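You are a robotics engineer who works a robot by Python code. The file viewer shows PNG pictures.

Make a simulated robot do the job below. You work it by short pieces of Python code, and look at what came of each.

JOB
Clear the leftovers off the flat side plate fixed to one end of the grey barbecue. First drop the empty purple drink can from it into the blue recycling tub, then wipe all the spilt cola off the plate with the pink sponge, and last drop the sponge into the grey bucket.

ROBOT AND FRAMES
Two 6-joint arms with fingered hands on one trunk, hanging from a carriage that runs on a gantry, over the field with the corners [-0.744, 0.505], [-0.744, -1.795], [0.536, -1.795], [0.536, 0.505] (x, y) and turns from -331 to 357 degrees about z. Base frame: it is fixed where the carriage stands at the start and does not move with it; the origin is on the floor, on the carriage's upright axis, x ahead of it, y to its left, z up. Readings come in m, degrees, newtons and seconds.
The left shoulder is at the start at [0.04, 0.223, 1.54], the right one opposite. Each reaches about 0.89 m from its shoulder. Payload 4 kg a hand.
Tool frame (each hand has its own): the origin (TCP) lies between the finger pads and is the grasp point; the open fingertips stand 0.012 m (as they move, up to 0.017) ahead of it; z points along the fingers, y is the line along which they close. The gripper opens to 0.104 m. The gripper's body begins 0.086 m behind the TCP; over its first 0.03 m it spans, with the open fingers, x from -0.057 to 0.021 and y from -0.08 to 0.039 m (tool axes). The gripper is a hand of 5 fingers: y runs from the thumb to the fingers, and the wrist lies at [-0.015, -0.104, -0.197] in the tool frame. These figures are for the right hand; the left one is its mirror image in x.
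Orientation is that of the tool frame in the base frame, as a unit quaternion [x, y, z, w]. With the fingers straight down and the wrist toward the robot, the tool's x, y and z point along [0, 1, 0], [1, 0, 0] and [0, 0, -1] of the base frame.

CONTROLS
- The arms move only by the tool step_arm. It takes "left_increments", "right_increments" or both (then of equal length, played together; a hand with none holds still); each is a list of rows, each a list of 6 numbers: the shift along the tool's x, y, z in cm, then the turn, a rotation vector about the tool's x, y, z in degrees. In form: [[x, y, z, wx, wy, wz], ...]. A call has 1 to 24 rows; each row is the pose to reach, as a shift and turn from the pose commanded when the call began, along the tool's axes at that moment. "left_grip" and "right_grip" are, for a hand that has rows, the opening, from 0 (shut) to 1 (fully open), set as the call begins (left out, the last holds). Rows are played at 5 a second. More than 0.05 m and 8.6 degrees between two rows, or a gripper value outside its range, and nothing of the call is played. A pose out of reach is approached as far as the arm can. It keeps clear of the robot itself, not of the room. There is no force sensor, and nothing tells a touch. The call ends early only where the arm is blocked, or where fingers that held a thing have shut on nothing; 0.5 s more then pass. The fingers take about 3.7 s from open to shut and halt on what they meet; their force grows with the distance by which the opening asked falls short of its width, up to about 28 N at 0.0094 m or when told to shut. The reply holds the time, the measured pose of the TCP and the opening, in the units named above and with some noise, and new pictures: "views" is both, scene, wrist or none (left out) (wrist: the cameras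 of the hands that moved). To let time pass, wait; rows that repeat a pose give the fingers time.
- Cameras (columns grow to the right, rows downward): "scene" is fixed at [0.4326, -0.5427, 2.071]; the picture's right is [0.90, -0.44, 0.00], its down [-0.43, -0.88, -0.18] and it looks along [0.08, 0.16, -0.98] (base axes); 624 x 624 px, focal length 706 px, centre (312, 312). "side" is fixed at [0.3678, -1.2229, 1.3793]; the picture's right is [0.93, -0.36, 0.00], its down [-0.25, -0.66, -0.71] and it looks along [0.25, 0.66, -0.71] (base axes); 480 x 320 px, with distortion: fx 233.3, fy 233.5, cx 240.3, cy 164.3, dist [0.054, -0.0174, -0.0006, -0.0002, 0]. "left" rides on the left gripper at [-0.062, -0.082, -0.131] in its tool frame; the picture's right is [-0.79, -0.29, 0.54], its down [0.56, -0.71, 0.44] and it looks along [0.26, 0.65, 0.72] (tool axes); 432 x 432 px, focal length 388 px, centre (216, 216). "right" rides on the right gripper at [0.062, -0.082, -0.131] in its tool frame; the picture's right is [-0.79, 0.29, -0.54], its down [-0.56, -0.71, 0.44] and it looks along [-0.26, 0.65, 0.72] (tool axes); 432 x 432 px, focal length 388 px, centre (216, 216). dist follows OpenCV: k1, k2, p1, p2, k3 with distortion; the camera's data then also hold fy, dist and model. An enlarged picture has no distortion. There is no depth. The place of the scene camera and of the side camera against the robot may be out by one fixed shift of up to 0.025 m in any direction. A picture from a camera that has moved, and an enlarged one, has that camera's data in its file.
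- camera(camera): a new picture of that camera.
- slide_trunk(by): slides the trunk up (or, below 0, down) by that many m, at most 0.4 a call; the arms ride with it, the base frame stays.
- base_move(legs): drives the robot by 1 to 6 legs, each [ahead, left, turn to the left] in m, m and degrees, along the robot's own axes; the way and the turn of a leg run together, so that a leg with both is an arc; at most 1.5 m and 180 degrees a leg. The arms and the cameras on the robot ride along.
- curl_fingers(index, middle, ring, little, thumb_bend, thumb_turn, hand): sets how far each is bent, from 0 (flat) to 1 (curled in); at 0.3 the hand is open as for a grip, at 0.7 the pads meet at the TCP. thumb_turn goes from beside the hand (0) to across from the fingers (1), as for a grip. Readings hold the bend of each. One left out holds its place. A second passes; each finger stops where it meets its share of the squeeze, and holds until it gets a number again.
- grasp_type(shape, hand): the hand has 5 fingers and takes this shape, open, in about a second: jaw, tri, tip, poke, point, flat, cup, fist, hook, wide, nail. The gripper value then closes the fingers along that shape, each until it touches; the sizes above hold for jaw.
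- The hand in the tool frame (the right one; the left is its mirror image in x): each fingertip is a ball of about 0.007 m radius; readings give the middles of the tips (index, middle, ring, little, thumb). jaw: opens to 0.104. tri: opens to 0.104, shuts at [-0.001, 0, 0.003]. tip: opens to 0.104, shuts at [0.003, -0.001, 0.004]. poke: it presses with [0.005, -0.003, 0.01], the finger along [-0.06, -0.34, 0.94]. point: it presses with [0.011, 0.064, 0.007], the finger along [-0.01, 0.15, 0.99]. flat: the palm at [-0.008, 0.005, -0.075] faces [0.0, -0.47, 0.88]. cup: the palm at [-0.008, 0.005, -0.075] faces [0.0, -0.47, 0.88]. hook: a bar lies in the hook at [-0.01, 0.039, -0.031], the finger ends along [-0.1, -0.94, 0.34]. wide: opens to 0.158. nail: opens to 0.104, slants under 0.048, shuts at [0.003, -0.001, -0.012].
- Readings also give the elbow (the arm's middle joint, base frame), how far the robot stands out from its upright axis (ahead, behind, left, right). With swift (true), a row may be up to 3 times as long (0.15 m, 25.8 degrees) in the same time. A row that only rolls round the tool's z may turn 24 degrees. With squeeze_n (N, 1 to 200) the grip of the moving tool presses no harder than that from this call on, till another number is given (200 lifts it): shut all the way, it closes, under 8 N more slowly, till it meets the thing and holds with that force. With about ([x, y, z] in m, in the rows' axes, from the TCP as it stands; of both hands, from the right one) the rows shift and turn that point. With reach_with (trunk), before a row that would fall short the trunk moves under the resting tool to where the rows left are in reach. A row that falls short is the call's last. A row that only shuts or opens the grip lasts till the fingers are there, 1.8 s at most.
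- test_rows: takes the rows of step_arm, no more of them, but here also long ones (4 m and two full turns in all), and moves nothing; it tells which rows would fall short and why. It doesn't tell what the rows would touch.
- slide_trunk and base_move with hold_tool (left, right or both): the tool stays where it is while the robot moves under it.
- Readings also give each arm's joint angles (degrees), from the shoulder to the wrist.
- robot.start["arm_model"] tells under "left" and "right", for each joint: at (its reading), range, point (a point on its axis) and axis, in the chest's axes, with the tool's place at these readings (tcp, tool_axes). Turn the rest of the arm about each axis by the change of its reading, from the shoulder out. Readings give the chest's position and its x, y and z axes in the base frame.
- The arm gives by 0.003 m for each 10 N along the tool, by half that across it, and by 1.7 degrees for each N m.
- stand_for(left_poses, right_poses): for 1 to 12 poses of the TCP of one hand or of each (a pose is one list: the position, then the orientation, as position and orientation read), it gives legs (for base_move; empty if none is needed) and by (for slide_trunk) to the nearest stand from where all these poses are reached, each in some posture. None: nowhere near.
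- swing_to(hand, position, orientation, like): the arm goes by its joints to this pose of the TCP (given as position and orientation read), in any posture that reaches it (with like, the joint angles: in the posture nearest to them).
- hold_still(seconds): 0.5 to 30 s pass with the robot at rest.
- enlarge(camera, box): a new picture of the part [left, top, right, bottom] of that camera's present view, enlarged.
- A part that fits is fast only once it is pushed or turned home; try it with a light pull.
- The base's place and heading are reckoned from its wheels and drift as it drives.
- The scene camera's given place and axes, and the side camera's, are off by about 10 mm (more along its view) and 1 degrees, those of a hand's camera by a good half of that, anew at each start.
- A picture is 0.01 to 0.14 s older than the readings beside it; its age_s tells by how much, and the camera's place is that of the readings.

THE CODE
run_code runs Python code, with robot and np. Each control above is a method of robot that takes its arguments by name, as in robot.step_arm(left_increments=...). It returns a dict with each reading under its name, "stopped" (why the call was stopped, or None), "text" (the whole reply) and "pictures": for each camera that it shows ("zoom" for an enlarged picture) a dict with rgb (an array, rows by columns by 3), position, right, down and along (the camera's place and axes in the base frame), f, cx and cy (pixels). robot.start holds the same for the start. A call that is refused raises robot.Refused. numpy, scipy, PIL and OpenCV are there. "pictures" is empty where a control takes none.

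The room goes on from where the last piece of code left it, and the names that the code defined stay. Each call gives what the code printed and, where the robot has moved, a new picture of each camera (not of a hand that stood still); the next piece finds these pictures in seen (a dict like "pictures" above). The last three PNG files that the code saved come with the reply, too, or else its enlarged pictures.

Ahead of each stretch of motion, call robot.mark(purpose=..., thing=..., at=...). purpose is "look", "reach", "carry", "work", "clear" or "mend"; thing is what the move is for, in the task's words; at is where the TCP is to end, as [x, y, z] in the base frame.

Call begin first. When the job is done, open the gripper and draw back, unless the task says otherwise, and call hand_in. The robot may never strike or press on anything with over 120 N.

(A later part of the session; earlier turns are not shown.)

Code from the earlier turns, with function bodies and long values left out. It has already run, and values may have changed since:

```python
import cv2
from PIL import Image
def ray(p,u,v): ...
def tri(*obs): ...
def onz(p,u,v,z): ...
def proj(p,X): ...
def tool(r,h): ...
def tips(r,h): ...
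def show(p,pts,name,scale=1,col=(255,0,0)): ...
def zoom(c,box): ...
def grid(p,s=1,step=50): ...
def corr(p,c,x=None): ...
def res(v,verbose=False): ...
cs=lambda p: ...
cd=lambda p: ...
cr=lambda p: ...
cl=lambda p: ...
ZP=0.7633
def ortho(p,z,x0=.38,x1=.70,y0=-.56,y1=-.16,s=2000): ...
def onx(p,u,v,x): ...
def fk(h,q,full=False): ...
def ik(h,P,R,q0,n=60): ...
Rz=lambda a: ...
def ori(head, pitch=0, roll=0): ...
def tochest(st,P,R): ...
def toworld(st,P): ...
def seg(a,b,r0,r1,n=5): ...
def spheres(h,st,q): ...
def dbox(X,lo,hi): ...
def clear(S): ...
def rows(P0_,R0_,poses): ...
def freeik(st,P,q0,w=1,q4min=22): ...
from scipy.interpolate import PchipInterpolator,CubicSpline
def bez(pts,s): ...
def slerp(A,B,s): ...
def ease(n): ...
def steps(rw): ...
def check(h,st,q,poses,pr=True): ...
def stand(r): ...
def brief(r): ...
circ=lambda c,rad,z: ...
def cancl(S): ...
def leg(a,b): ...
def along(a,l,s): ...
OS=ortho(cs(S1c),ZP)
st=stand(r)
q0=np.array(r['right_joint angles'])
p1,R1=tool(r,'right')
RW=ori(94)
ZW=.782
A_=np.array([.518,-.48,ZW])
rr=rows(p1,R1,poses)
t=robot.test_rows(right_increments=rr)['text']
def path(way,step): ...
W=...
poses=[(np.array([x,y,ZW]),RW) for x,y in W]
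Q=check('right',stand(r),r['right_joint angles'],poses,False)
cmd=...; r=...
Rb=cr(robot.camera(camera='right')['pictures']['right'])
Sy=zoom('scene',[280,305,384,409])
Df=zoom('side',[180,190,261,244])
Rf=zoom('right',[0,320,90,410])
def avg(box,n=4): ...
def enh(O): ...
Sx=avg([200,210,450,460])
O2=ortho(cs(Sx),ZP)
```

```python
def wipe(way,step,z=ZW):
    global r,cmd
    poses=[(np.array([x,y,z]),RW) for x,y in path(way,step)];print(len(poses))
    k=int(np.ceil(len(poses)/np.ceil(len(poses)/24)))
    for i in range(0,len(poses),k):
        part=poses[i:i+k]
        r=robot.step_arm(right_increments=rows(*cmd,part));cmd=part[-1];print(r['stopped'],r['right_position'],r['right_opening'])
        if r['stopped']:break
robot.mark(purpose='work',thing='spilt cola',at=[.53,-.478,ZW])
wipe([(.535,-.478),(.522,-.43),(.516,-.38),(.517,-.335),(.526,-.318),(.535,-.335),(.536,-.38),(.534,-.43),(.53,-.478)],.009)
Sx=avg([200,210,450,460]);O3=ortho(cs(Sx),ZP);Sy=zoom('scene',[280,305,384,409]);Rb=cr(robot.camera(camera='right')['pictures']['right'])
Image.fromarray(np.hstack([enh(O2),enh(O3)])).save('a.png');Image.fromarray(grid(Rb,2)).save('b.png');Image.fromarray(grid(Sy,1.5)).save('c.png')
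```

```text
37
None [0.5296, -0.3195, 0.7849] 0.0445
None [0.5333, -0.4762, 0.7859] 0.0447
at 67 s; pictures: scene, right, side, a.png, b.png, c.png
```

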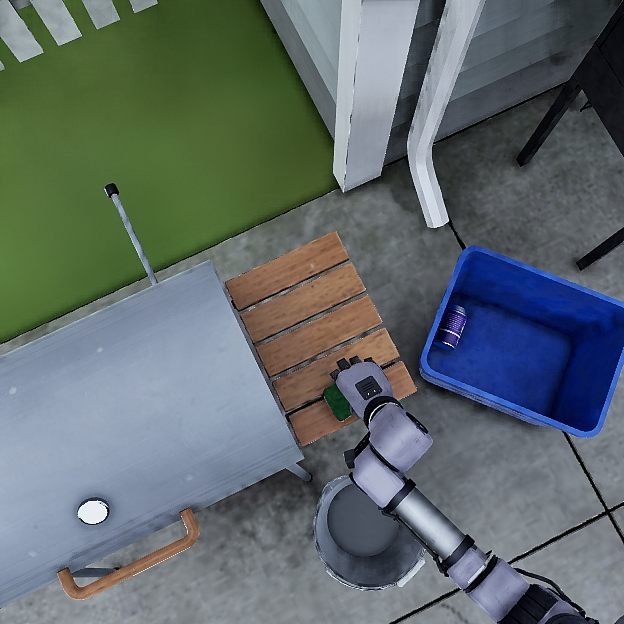

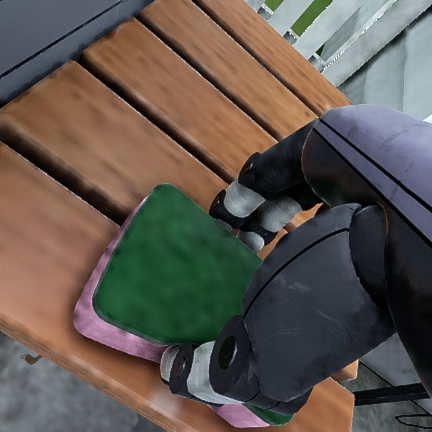

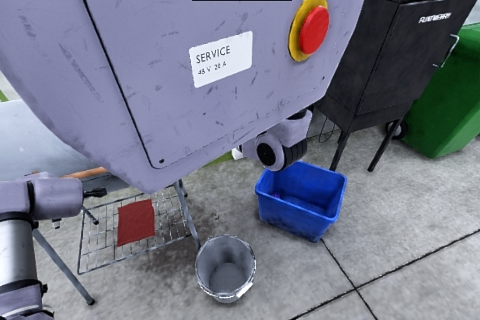

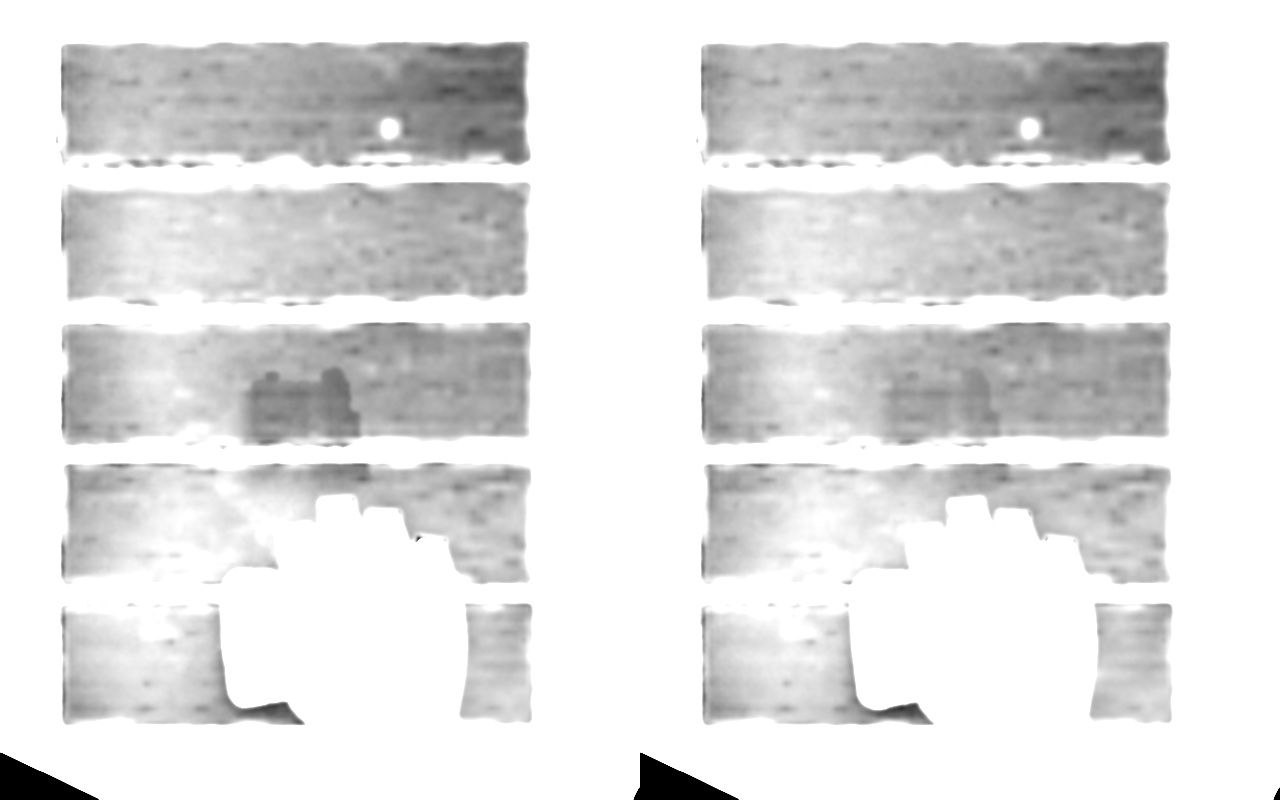

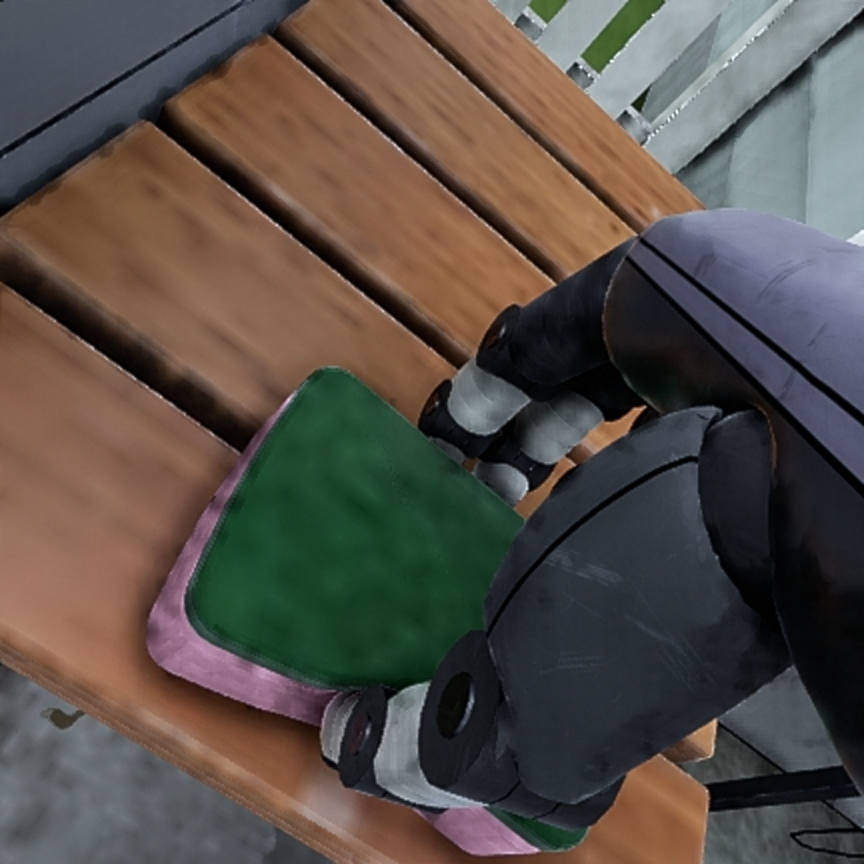

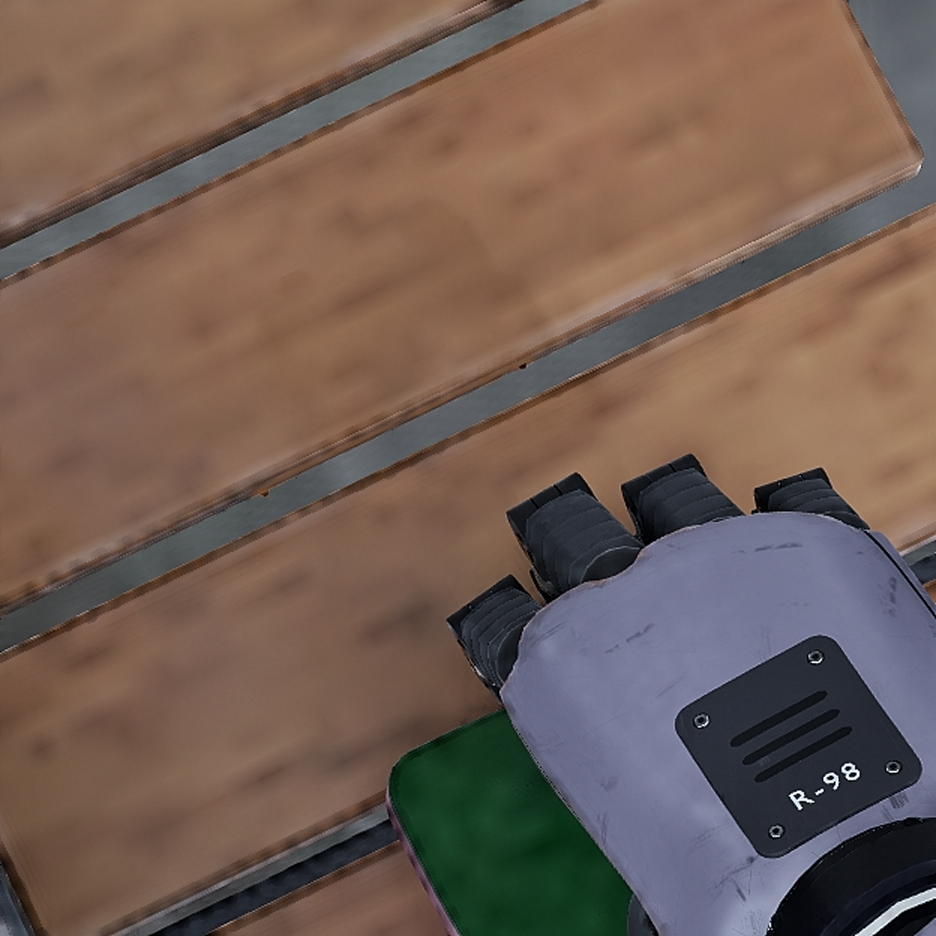

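```python
cmd=(cmd[0]+[.002,.001,.002],cmd[1])
wipe([(.532,-.477),(.527,-.43),(.524,-.38),(.526,-.335),(.537,-.318),(.548,-.335),(.549,-.38),(.545,-.43),(.538,-.478)],.008)
Sx=avg([200,210,450,460]);O4=ortho(cs(Sx),ZP);Sy=zoom('scene',[280,305,384,409]);Df=zoom('side',[180,190,261,244])
Image.fromarray(np.hstack([enh(O3),enh(O4)])).save('a.png');Image.fromarray(grid(Df,2)).save('b.png');Image.fromarray(grid(Sy,1.5)).save('c.png')
```

```text
42
None [0.5378, -0.3192, 0.7822] 0.0447
None [0.5394, -0.4764, 0.7846] 0.0447
at 76 s; pictures: scene, right, side, a.png, b.png, c.png
```

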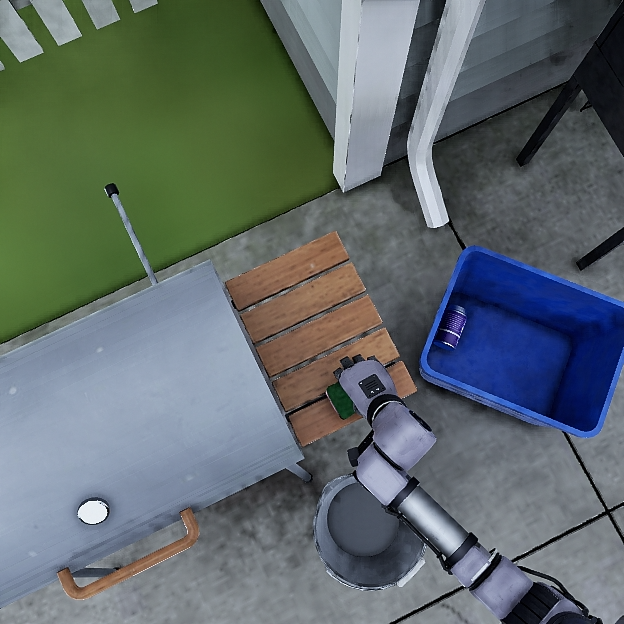

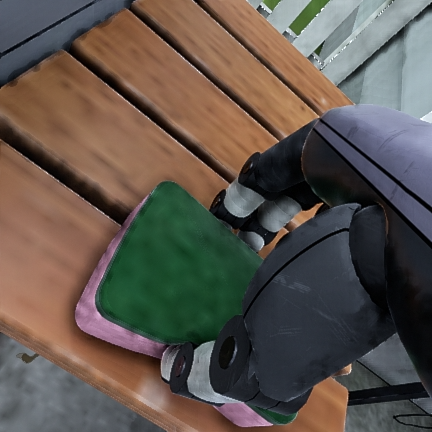

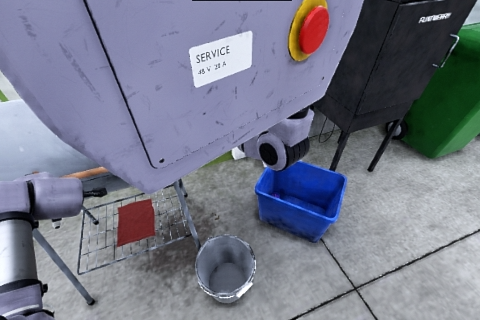

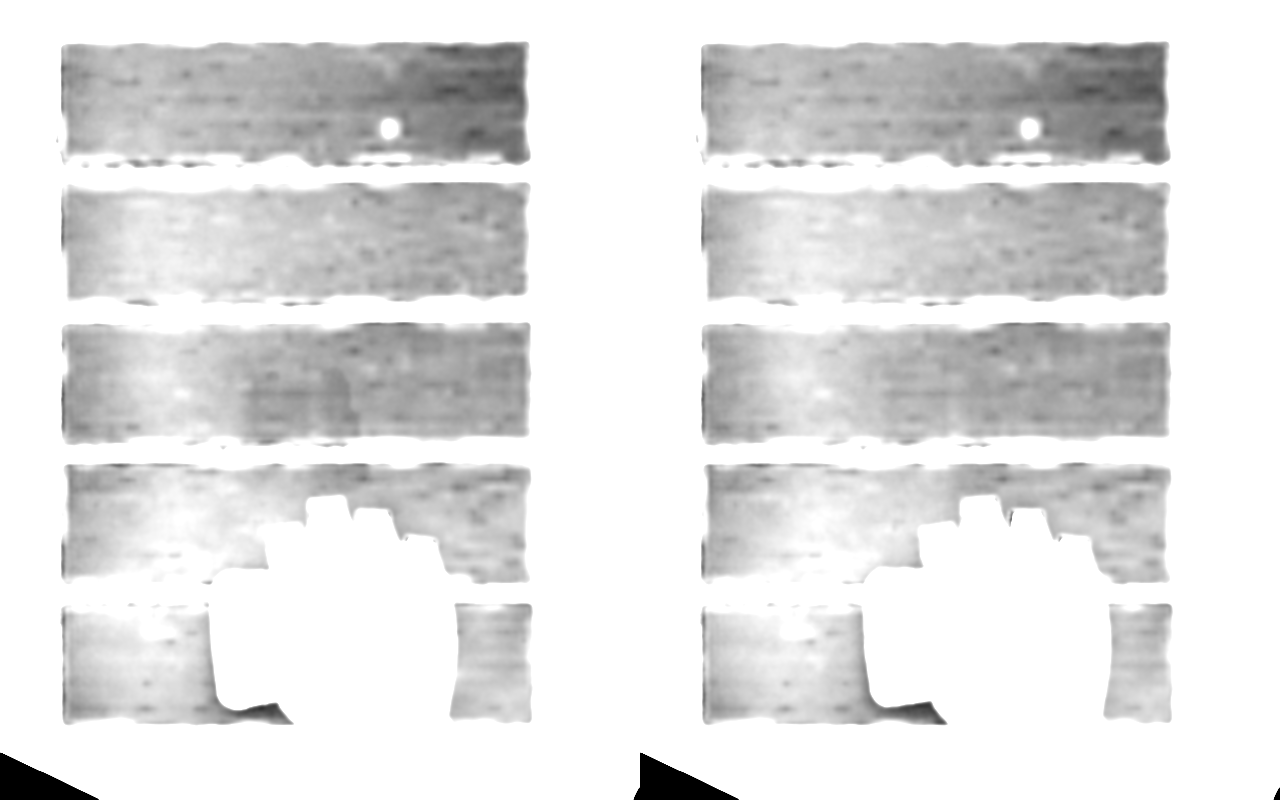

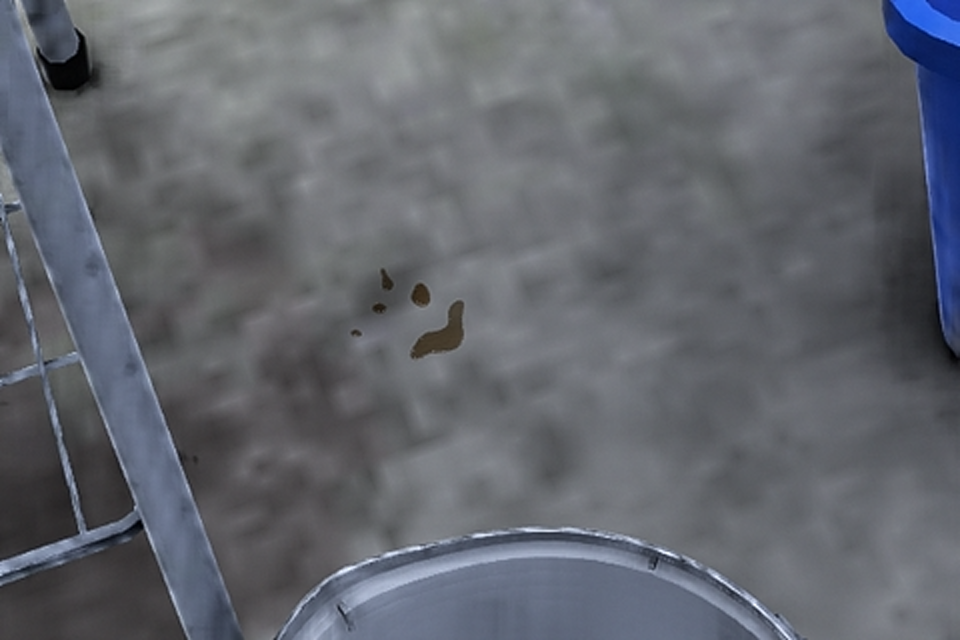

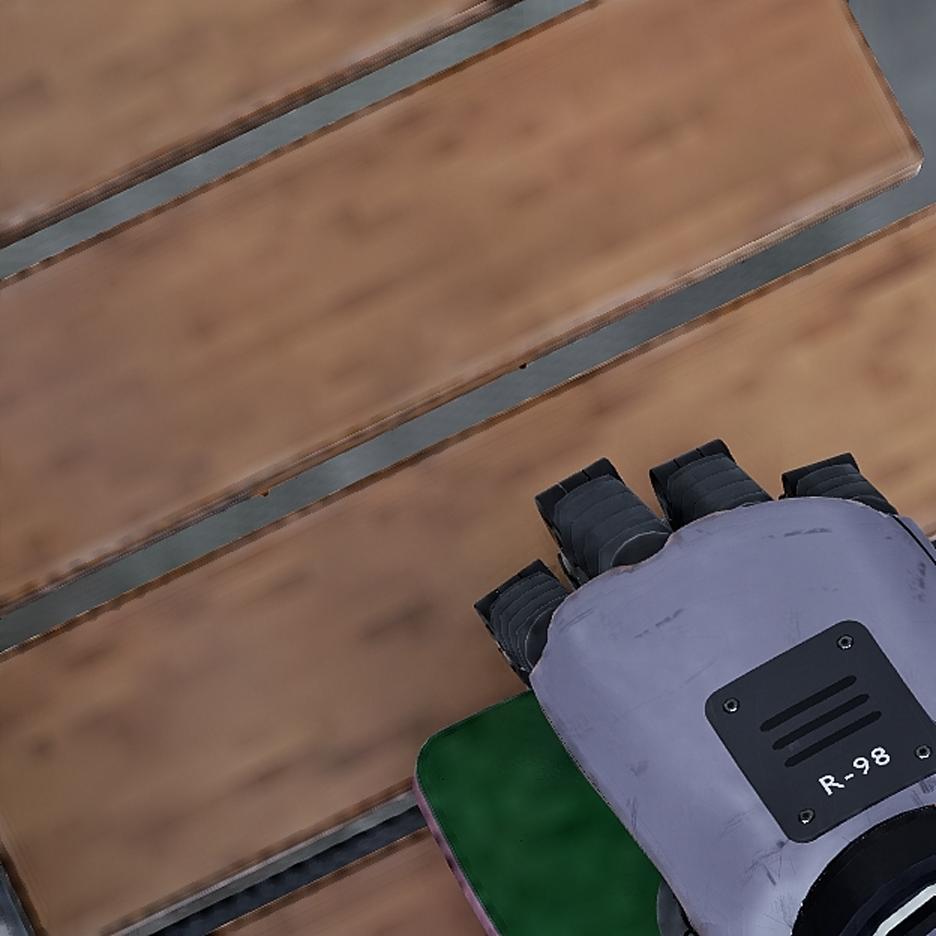

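```python
st=stand(r);q0=np.array(r['right_joint angles']);p1,R1=tool(r,'right')
for z in (.57,.62,.68):
  for w in (1,5,20):
    q,e,t=freeik(st,(.48,-.765,z),q0,w=w);print(z,w,q.round(),round(e,4),round(t),(Rz(st[3])@fk('right',q)[1]).T.round(2).tolist())
```

```text
0.57 1 [-14.  -8.   0.  57.  17. -28.   2.] 0.0 32 [[-0.94, -0.04, 0.33], [-0.18, 0.89, -0.42], [-0.28, -0.46, -0.84]]
0.57 5 [-17.  -8.   0.  61.  32. -23. -44.] 0.0 15 [[-0.8, -0.56, 0.21], [-0.6, 0.79, -0.15], [-0.08, -0.24, -0.97]]
0.57 20 [-19.  -8.   0.  62.  40. -21. -68.] 0.0 5 [[-0.65, -0.76, 0.07], [-0.76, 0.65, -0.06], [-0.0, -0.09, -1.0]]
0.62 1 [-22.  -8.   0.  75.  19. -38.  -1.] 0.0 33 [[-0.92, -0.09, 0.38], [-0.24, 0.89, -0.39], [-0.3, -0.46, -0.84]]
0.62 5 [-25.  -8.   0.  78.  32. -33. -48.] 0.0 14 [[-0.72, -0.65, 0.22], [-0.68, 0.73, -0.09], [-0.1, -0.22, -0.97]]
0.62 20 [-26.  -8.   0.  79.  36. -33. -69.] 0.0 4 [[-0.54, -0.84, 0.07], [-0.84, 0.54, -0.02], [-0.02, -0.07, -1.0]]
0.68 1 [-29.  -8.   0.  92.  22. -47.  -5.] 0.0 33 [[-0.89, -0.15, 0.43], [-0.32, 0.88, -0.35], [-0.32, -0.45, -0.83]]
0.68 5 [-32.  -8.   0.  95.  32. -44. -50.] 0.0 13 [[-0.64, -0.73, 0.22], [-0.76, 0.65, -0.04], [-0.12, -0.19, -0.97]]
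0.68 20 [-32.  -8.   0.  96.  35. -47. -71.] 0.0 4 [[-0.4, -0.91, 0.07], [-0.91, 0.41, 0.02], [-0.04, -0.06, -1.0]]
at 76 s; pictures: none, as the robot has not moved
```

```python
E=np.array([.475,-.768,.57])
q,e,t=freeik(st,E,q0,w=5);RE=Rz(st[3])@fk('right',q)[1]
poses=[(bez([p1,p1+[0,-.005,.075],[.555,-.65,.87],[.51,-.76,.72],E],s),slerp(R1,RE,min(1,1-(1-s)**1.6 if s>.25 else (1-.75**1.6)*(s/.25)**1.5))) for s in ease(16)]
Q=check('right',st,q0,poses);rr=rows(p1,R1,poses);print(steps(rr))
SB=np.array([[x,y,.022] for x in(-.055,0,.046) for y in(-.037,0,.037)])
sc=[round(dbox(P+SB@R.T,(.41,-.523,.73),(.646,-.18,ZP)).min(),3) for P,R in poses];print(sc)
t=robot.test_rows(right_increments=rr)['text'];print(t);assert t.startswith('every') and min(sc)>.003 and steps(rr)[0]<5 and steps(rr)[1]<8.6
robot.mark(purpose='carry',thing='pink sponge',at=[.475,-.768,.31])
r=robot.step_arm(right_increments=rr,views='wrist');brief(r)
Sx=avg([200,210,450,460]);O5=ortho(cs(Sx),ZP);Sy=zoom('scene',[275,305,415,445])
Image.fromarray(np.hstack([enh(OS),enh(O5)])).save('a.png');Image.fromarray(np.hstack([OS,O5])).save('b.png');Image.fromarray(grid(Sy,1.5)).save('c.png')
```

```text
[ 0.539 -0.478  0.793] [ -8.  -3.   0.  92. -15. -49.  20.] 0.0 {'lid': 0.075, 'handle': 0.239, 'body': 0.11, 'plate': 0.018, 'cam': 0.372}
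[ 0.54  -0.483  0.804] [ -8.  -3.   0.  96. -13. -52.  17.] 0.0 {'lid': 0.085, 'handle': 0.245, 'body': 0.111, 'plate': 0.028, 'cam': 0.372}
[ 0.54  -0.493  0.815] [-10.  -2.   0. 100.  -9. -55.  13.] 0.0 {'lid': 0.102, 'handle': 0.254, 'body': 0.111, 'plate': 0.039, 'cam': 0.371}
[ 0.541 -0.509  0.825] [-12.  -2.   0. 105.  -4. -58.   8.] 0.0 {'lid': 0.103, 'handle': 0.267, 'body': 0.111, 'plate': 0.047, 'cam': 0.371}
[ 0.541 -0.533  0.831] [-15.  -0.   0. 110.   2. -62.   3.] 0.0 {'lid': 0.099, 'handle': 0.28, 'body': 0.108, 'plate': 0.051, 'cam': 0.37}
[ 0.54  -0.563  0.83 ] [-19.  -0.   0. 113.   5. -63.  -1.] 0.0 {'lid': 0.095, 'handle': 0.281, 'body': 0.104, 'plate': 0.049, 'cam': 0.368}
[ 0.538 -0.597  0.822] [-23.  -1.   0. 116.   8. -62.  -5.] 0.0 {'lid': 0.09, 'handle': 0.276, 'body': 0.096, 'plate': 0.042, 'cam': 0.365}
[ 0.534 -0.632  0.806] [-27.  -3.   0. 116.  10. -60. -10.] 0.0 {'lid': 0.092, 'handle': 0.269, 'body': 0.092, 'plate': 0.046, 'cam': 0.358}
[ 0.528 -0.666  0.782] [-30.  -5.   0. 114.  12. -56. -15.] 0.0 {'lid': 0.103, 'handle': 0.262, 'body': 0.101, 'plate': 0.061, 'cam': 0.352}
[ 0.52  -0.697  0.751] [-32.  -7.   0. 109.  14. -51. -21.] 0.0 {'lid': 0.118, 'handle': 0.255, 'body': 0.115, 'plate': 0.083, 'cam': 0.346}
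[ 0.511 -0.722  0.716] [-32.  -8.   0. 102.  17. -46. -26.] 0.0 {'lid': 0.135, 'handle': 0.253, 'body': 0.13, 'plate': 0.102, 'cam': 0.343}
[ 0.502 -0.741  0.679] [-31.  -8.   0.  94.  19. -41. -31.] 0.0 {'lid': 0.149, 'handle': 0.258, 'body': 0.139, 'plate': 0.121, 'cam': 0.344}
[ 0.493 -0.755  0.644] [-28.  -9.   0.  85.  22. -36. -35.] 0.0 {'lid': 0.159, 'handle': 0.267, 'body': 0.144, 'plate': 0.14, 'cam': 0.348}
[ 0.485 -0.763  0.613] [-24.  -9.   0.  76.  26. -31. -39.] 0.0 {'lid': 0.169, 'handle': 0.277, 'body': 0.146, 'plate': 0.158, 'cam': 0.352}
[ 0.479 -0.767  0.587] [-20.  -8.   0.  67.  30. -27. -44.] 0.0 {'lid': 0.177, 'handle': 0.285, 'body': 0.145, 'plate': 0.174, 'cam': 0.357}
[ 0.475 -0.768  0.57 ] [-17.  -8.   0.  61.  34. -24. -48.] 0.0 {'lid': 0.183, 'handle': 0.29, 'body': 0.144, 'plate': 0.186, 'cam': 0.361}
(np.float64(4.41), np.float64(5.27))
[np.float64(0.008), np.float64(0.018), np.float64(0.028), np.float64(0.036), np.float64(0.039), np.float64(0.037), np.float64(0.034), np.float64(0.056), np.float64(0.089), np.float64(0.12), np.float64(0.153), np.float64(0.185), np.float64(0.215), np.float64(0.241), np.float64(0.261), np.float64(0.274)]
every row is in reach
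right fingertips at the last pose, as now bent (base frame): [[0.445, -0.753, 0.56], [0.46, -0.742, 0.558], [0.476, -0.733, 0.557], [0.494, -0.72, 0.566], [0.49, -0.795, 0.57]]
stopped None
t 79.5
right_position [0.4712, -0.7725, 0.5676]
right_orientation [-0.327, 0.935, -0.108, -0.08]
right_opening 0.0448
right_bend [0.51, 0.51, 0.54, 0.57, 0.54, 1.0]
right_joint angles [-17.1, -8.5, 0.0, 60.2, 33.2, -23.9, -47.3]
left_position [0.053, -0.7247, 0.8918]
robot x, y, heading [0.4258, -0.9813, 109.7]
chest position [0.4257, -0.981, 1.3807]
at 80 s; pictures: scene, right, side, a.png, b.png, c.png
```

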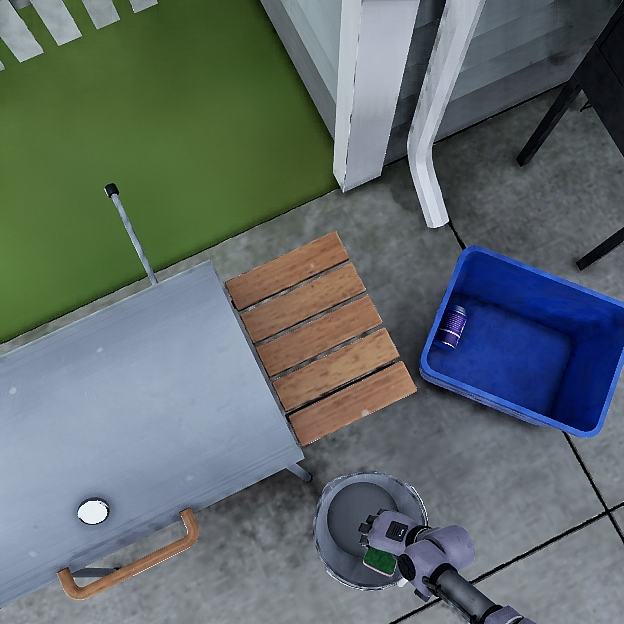

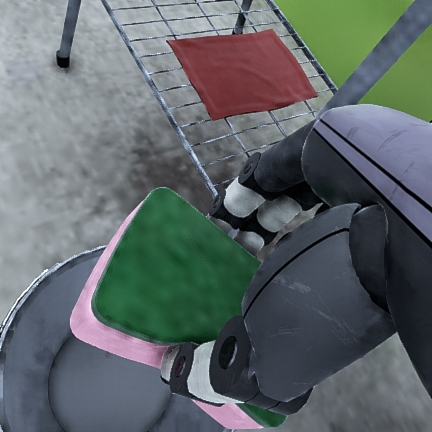

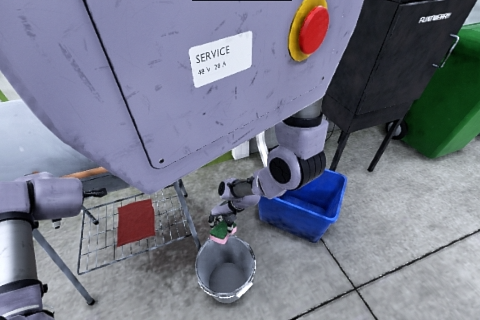

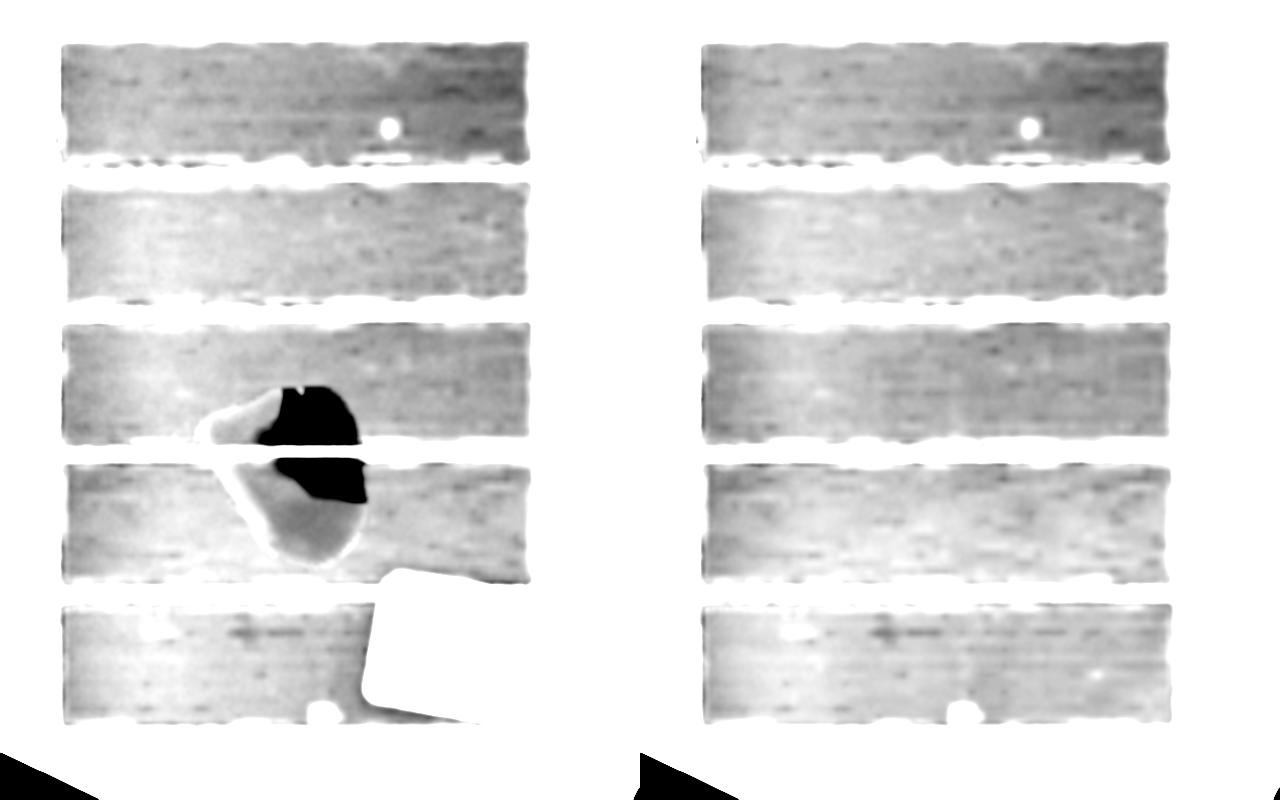

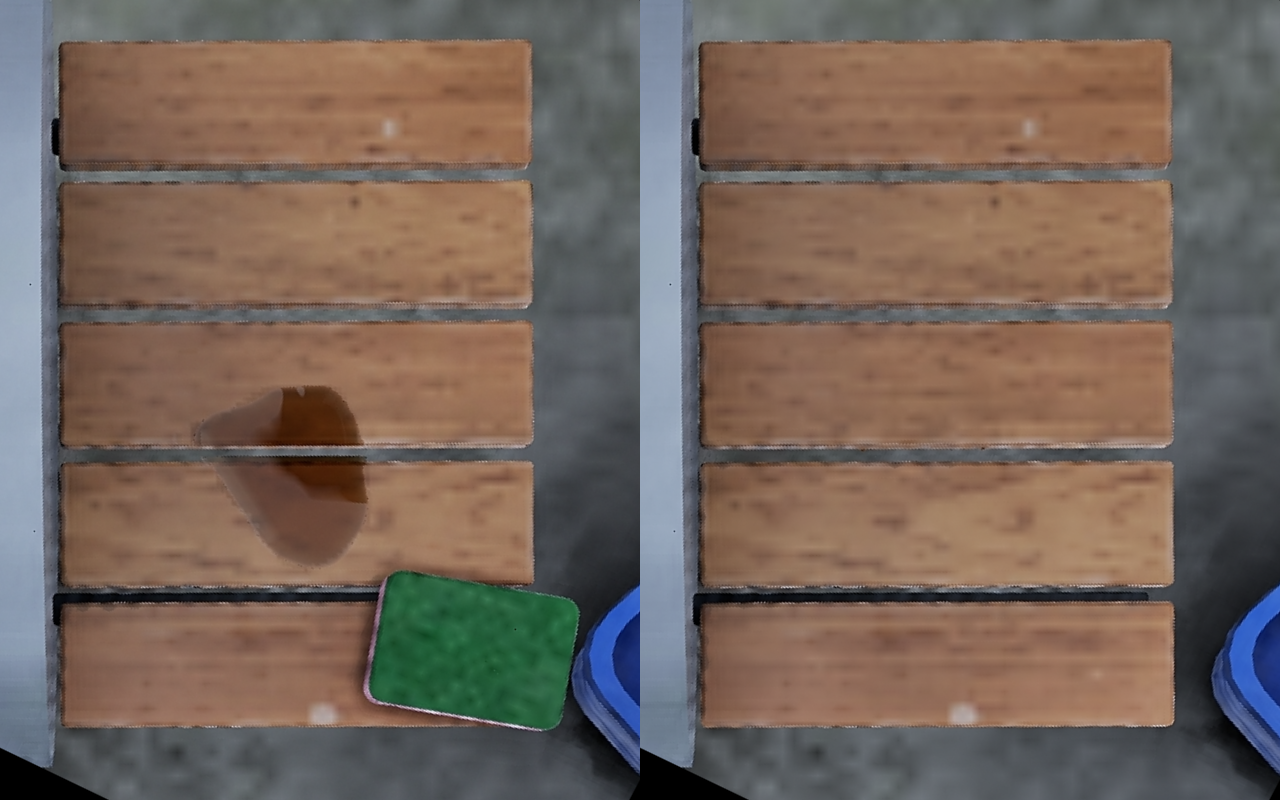

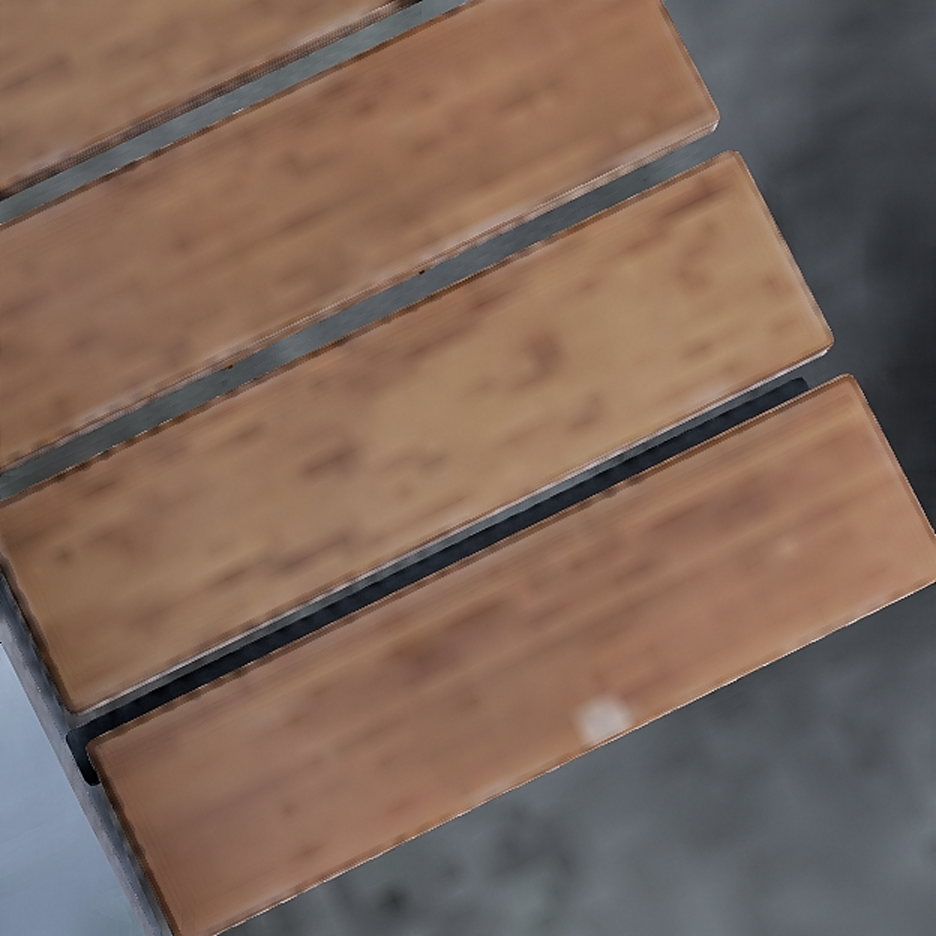

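```python
r=robot.slide_trunk(by=-.25);brief(r);assert r['stopped'] is None
robot.mark(purpose='clear',thing='pink sponge',at=[.5,-.75,.47])
r=robot.step_arm(right_increments=[[0]*6],right_grip=1,views='wrist');brief(r)
```

```text
stopped None
t 82.9
right_position [0.4712, -0.7715, 0.3194]
right_orientation [-0.326, 0.936, -0.108, -0.08]
right_opening 0.0448
right_bend [0.51, 0.51, 0.54, 0.57, 0.54, 1.0]
right_joint angles [-17.4, -8.5, 0.0, 60.8, 32.8, -24.1, -46.9]
left_position [0.0507, -0.7256, 0.6429]
robot x, y, heading [0.4258, -0.9813, 109.7]
chest position [0.4257, -0.9823, 1.1285]
stopped None
t 84.0
right_position [0.4711, -0.771, 0.319]
right_orientation [-0.326, 0.936, -0.108, -0.08]
right_opening 0.1019
right_bend [0.3, 0.3, 0.3, 0.3, 0.32, 0.98]
right_joint angles [-17.2, -8.4, 0.0, 60.4, 33.1, -24.0, -47.1]
left_position [0.0507, -0.7253, 0.6427]
robot x, y, heading [0.4258, -0.9813, 109.7]
chest position [0.4254, -0.9824, 1.1293]
at 84 s; pictures: scene, right, left, side
```

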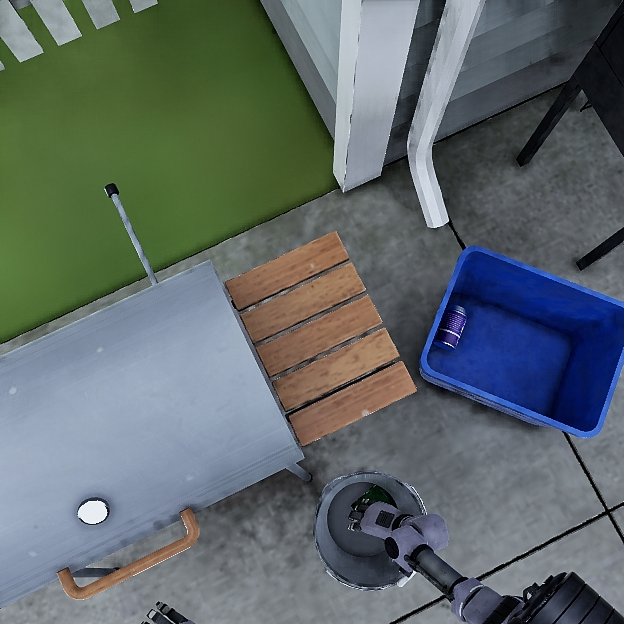

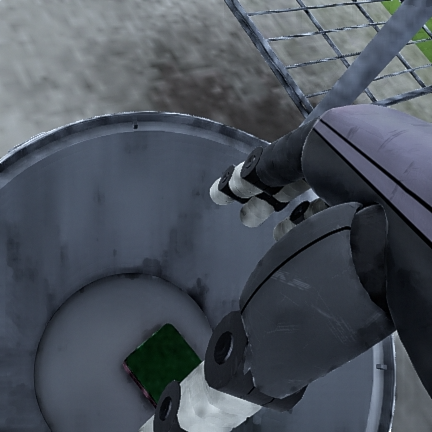

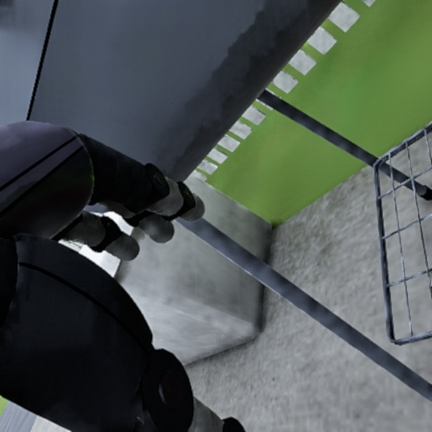

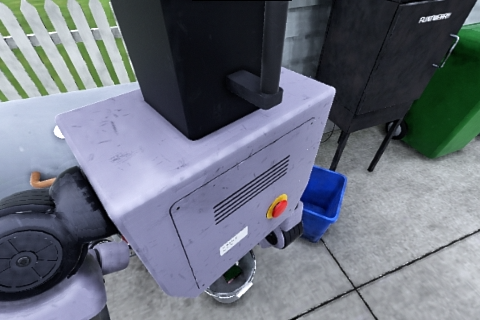

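```python
st=stand(r);p1,R1=tool(r,'right');E=np.array([.57,-.78,.48])
poses=[(bez([p1,p1+[.02,0,.1],E],s),R1) for s in ease(7)]
rr=rows(p1,R1,poses);t=robot.test_rows(right_increments=rr)['text'];print(t,steps(rr));assert t.startswith('every')
robot.mark(purpose='clear',thing='pink sponge',at=E.tolist())
r=robot.step_arm(right_increments=rr);brief(r)
Za=zoom('scene',[295,455,445,605]);Zb=zoom('scene',[210,200,624,614])
```

```text
every row is in reach
right fingertips at the last pose, as now bent (base frame): [[0.525, -0.744, 0.471], [0.541, -0.732, 0.465], [0.558, -0.718, 0.463], [0.58, -0.702, 0.477], [0.608, -0.828, 0.487]] (np.float64(3.56), np.float64(0.0))
stopped None
t 85.9
right_position [0.5688, -0.7812, 0.4809]
right_orientation [-0.327, 0.936, -0.107, -0.08]
right_opening 0.1019
right_bend [0.3, 0.3, 0.3, 0.3, 0.33, 0.98]
right_joint angles [-42.9, 0.7, 0.0, 110.0, 27.7, -45.9, -29.9]
left_position [0.0508, -0.7252, 0.6425]
robot x, y, heading [0.4258, -0.9813, 109.7]
chest position [0.4254, -0.9823, 1.1293]
at 86 s; pictures: scene, right, side, 126_zoom.png, 127_zoom.png
```

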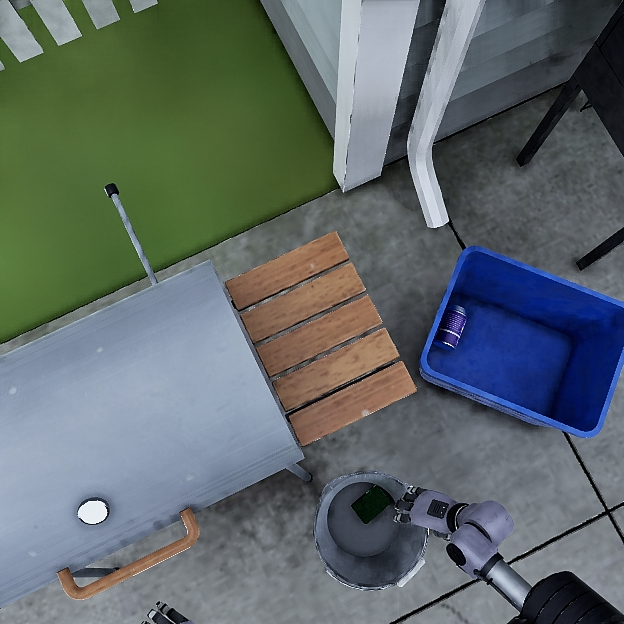

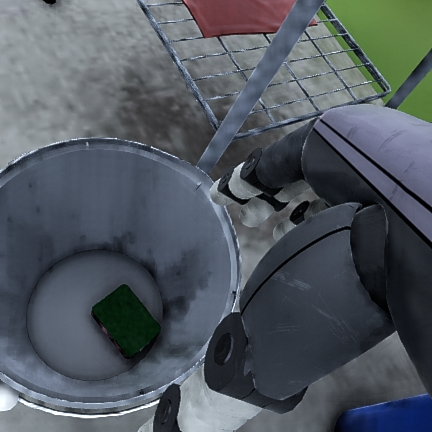

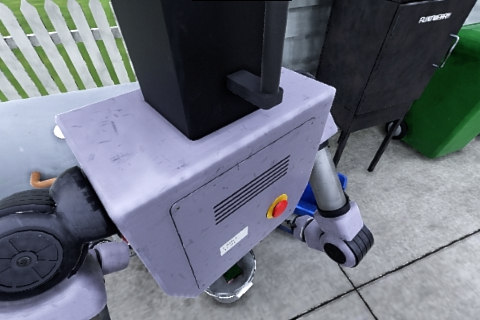

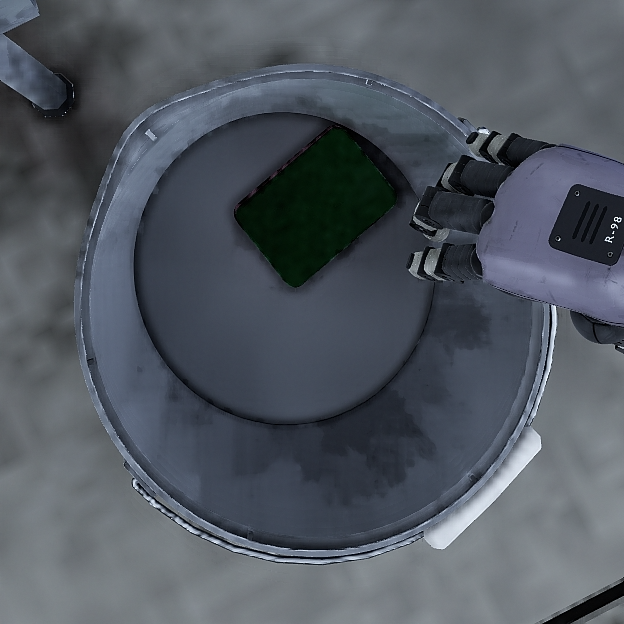

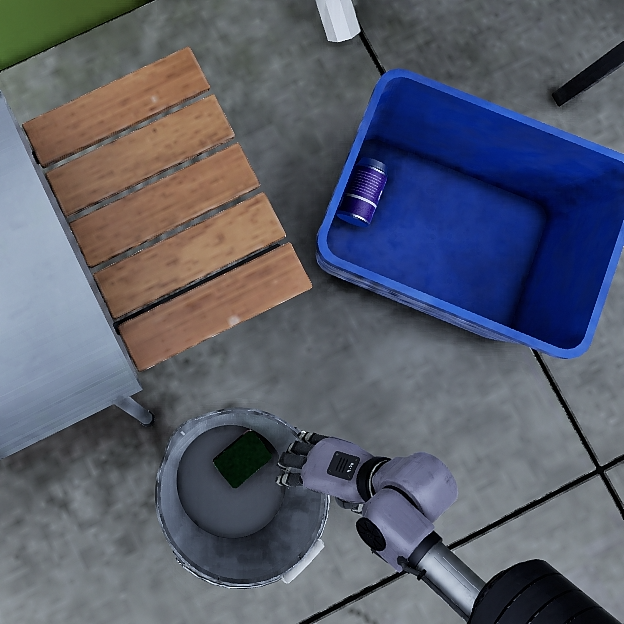

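Request:
hand_in()

```text
Handed in.
```

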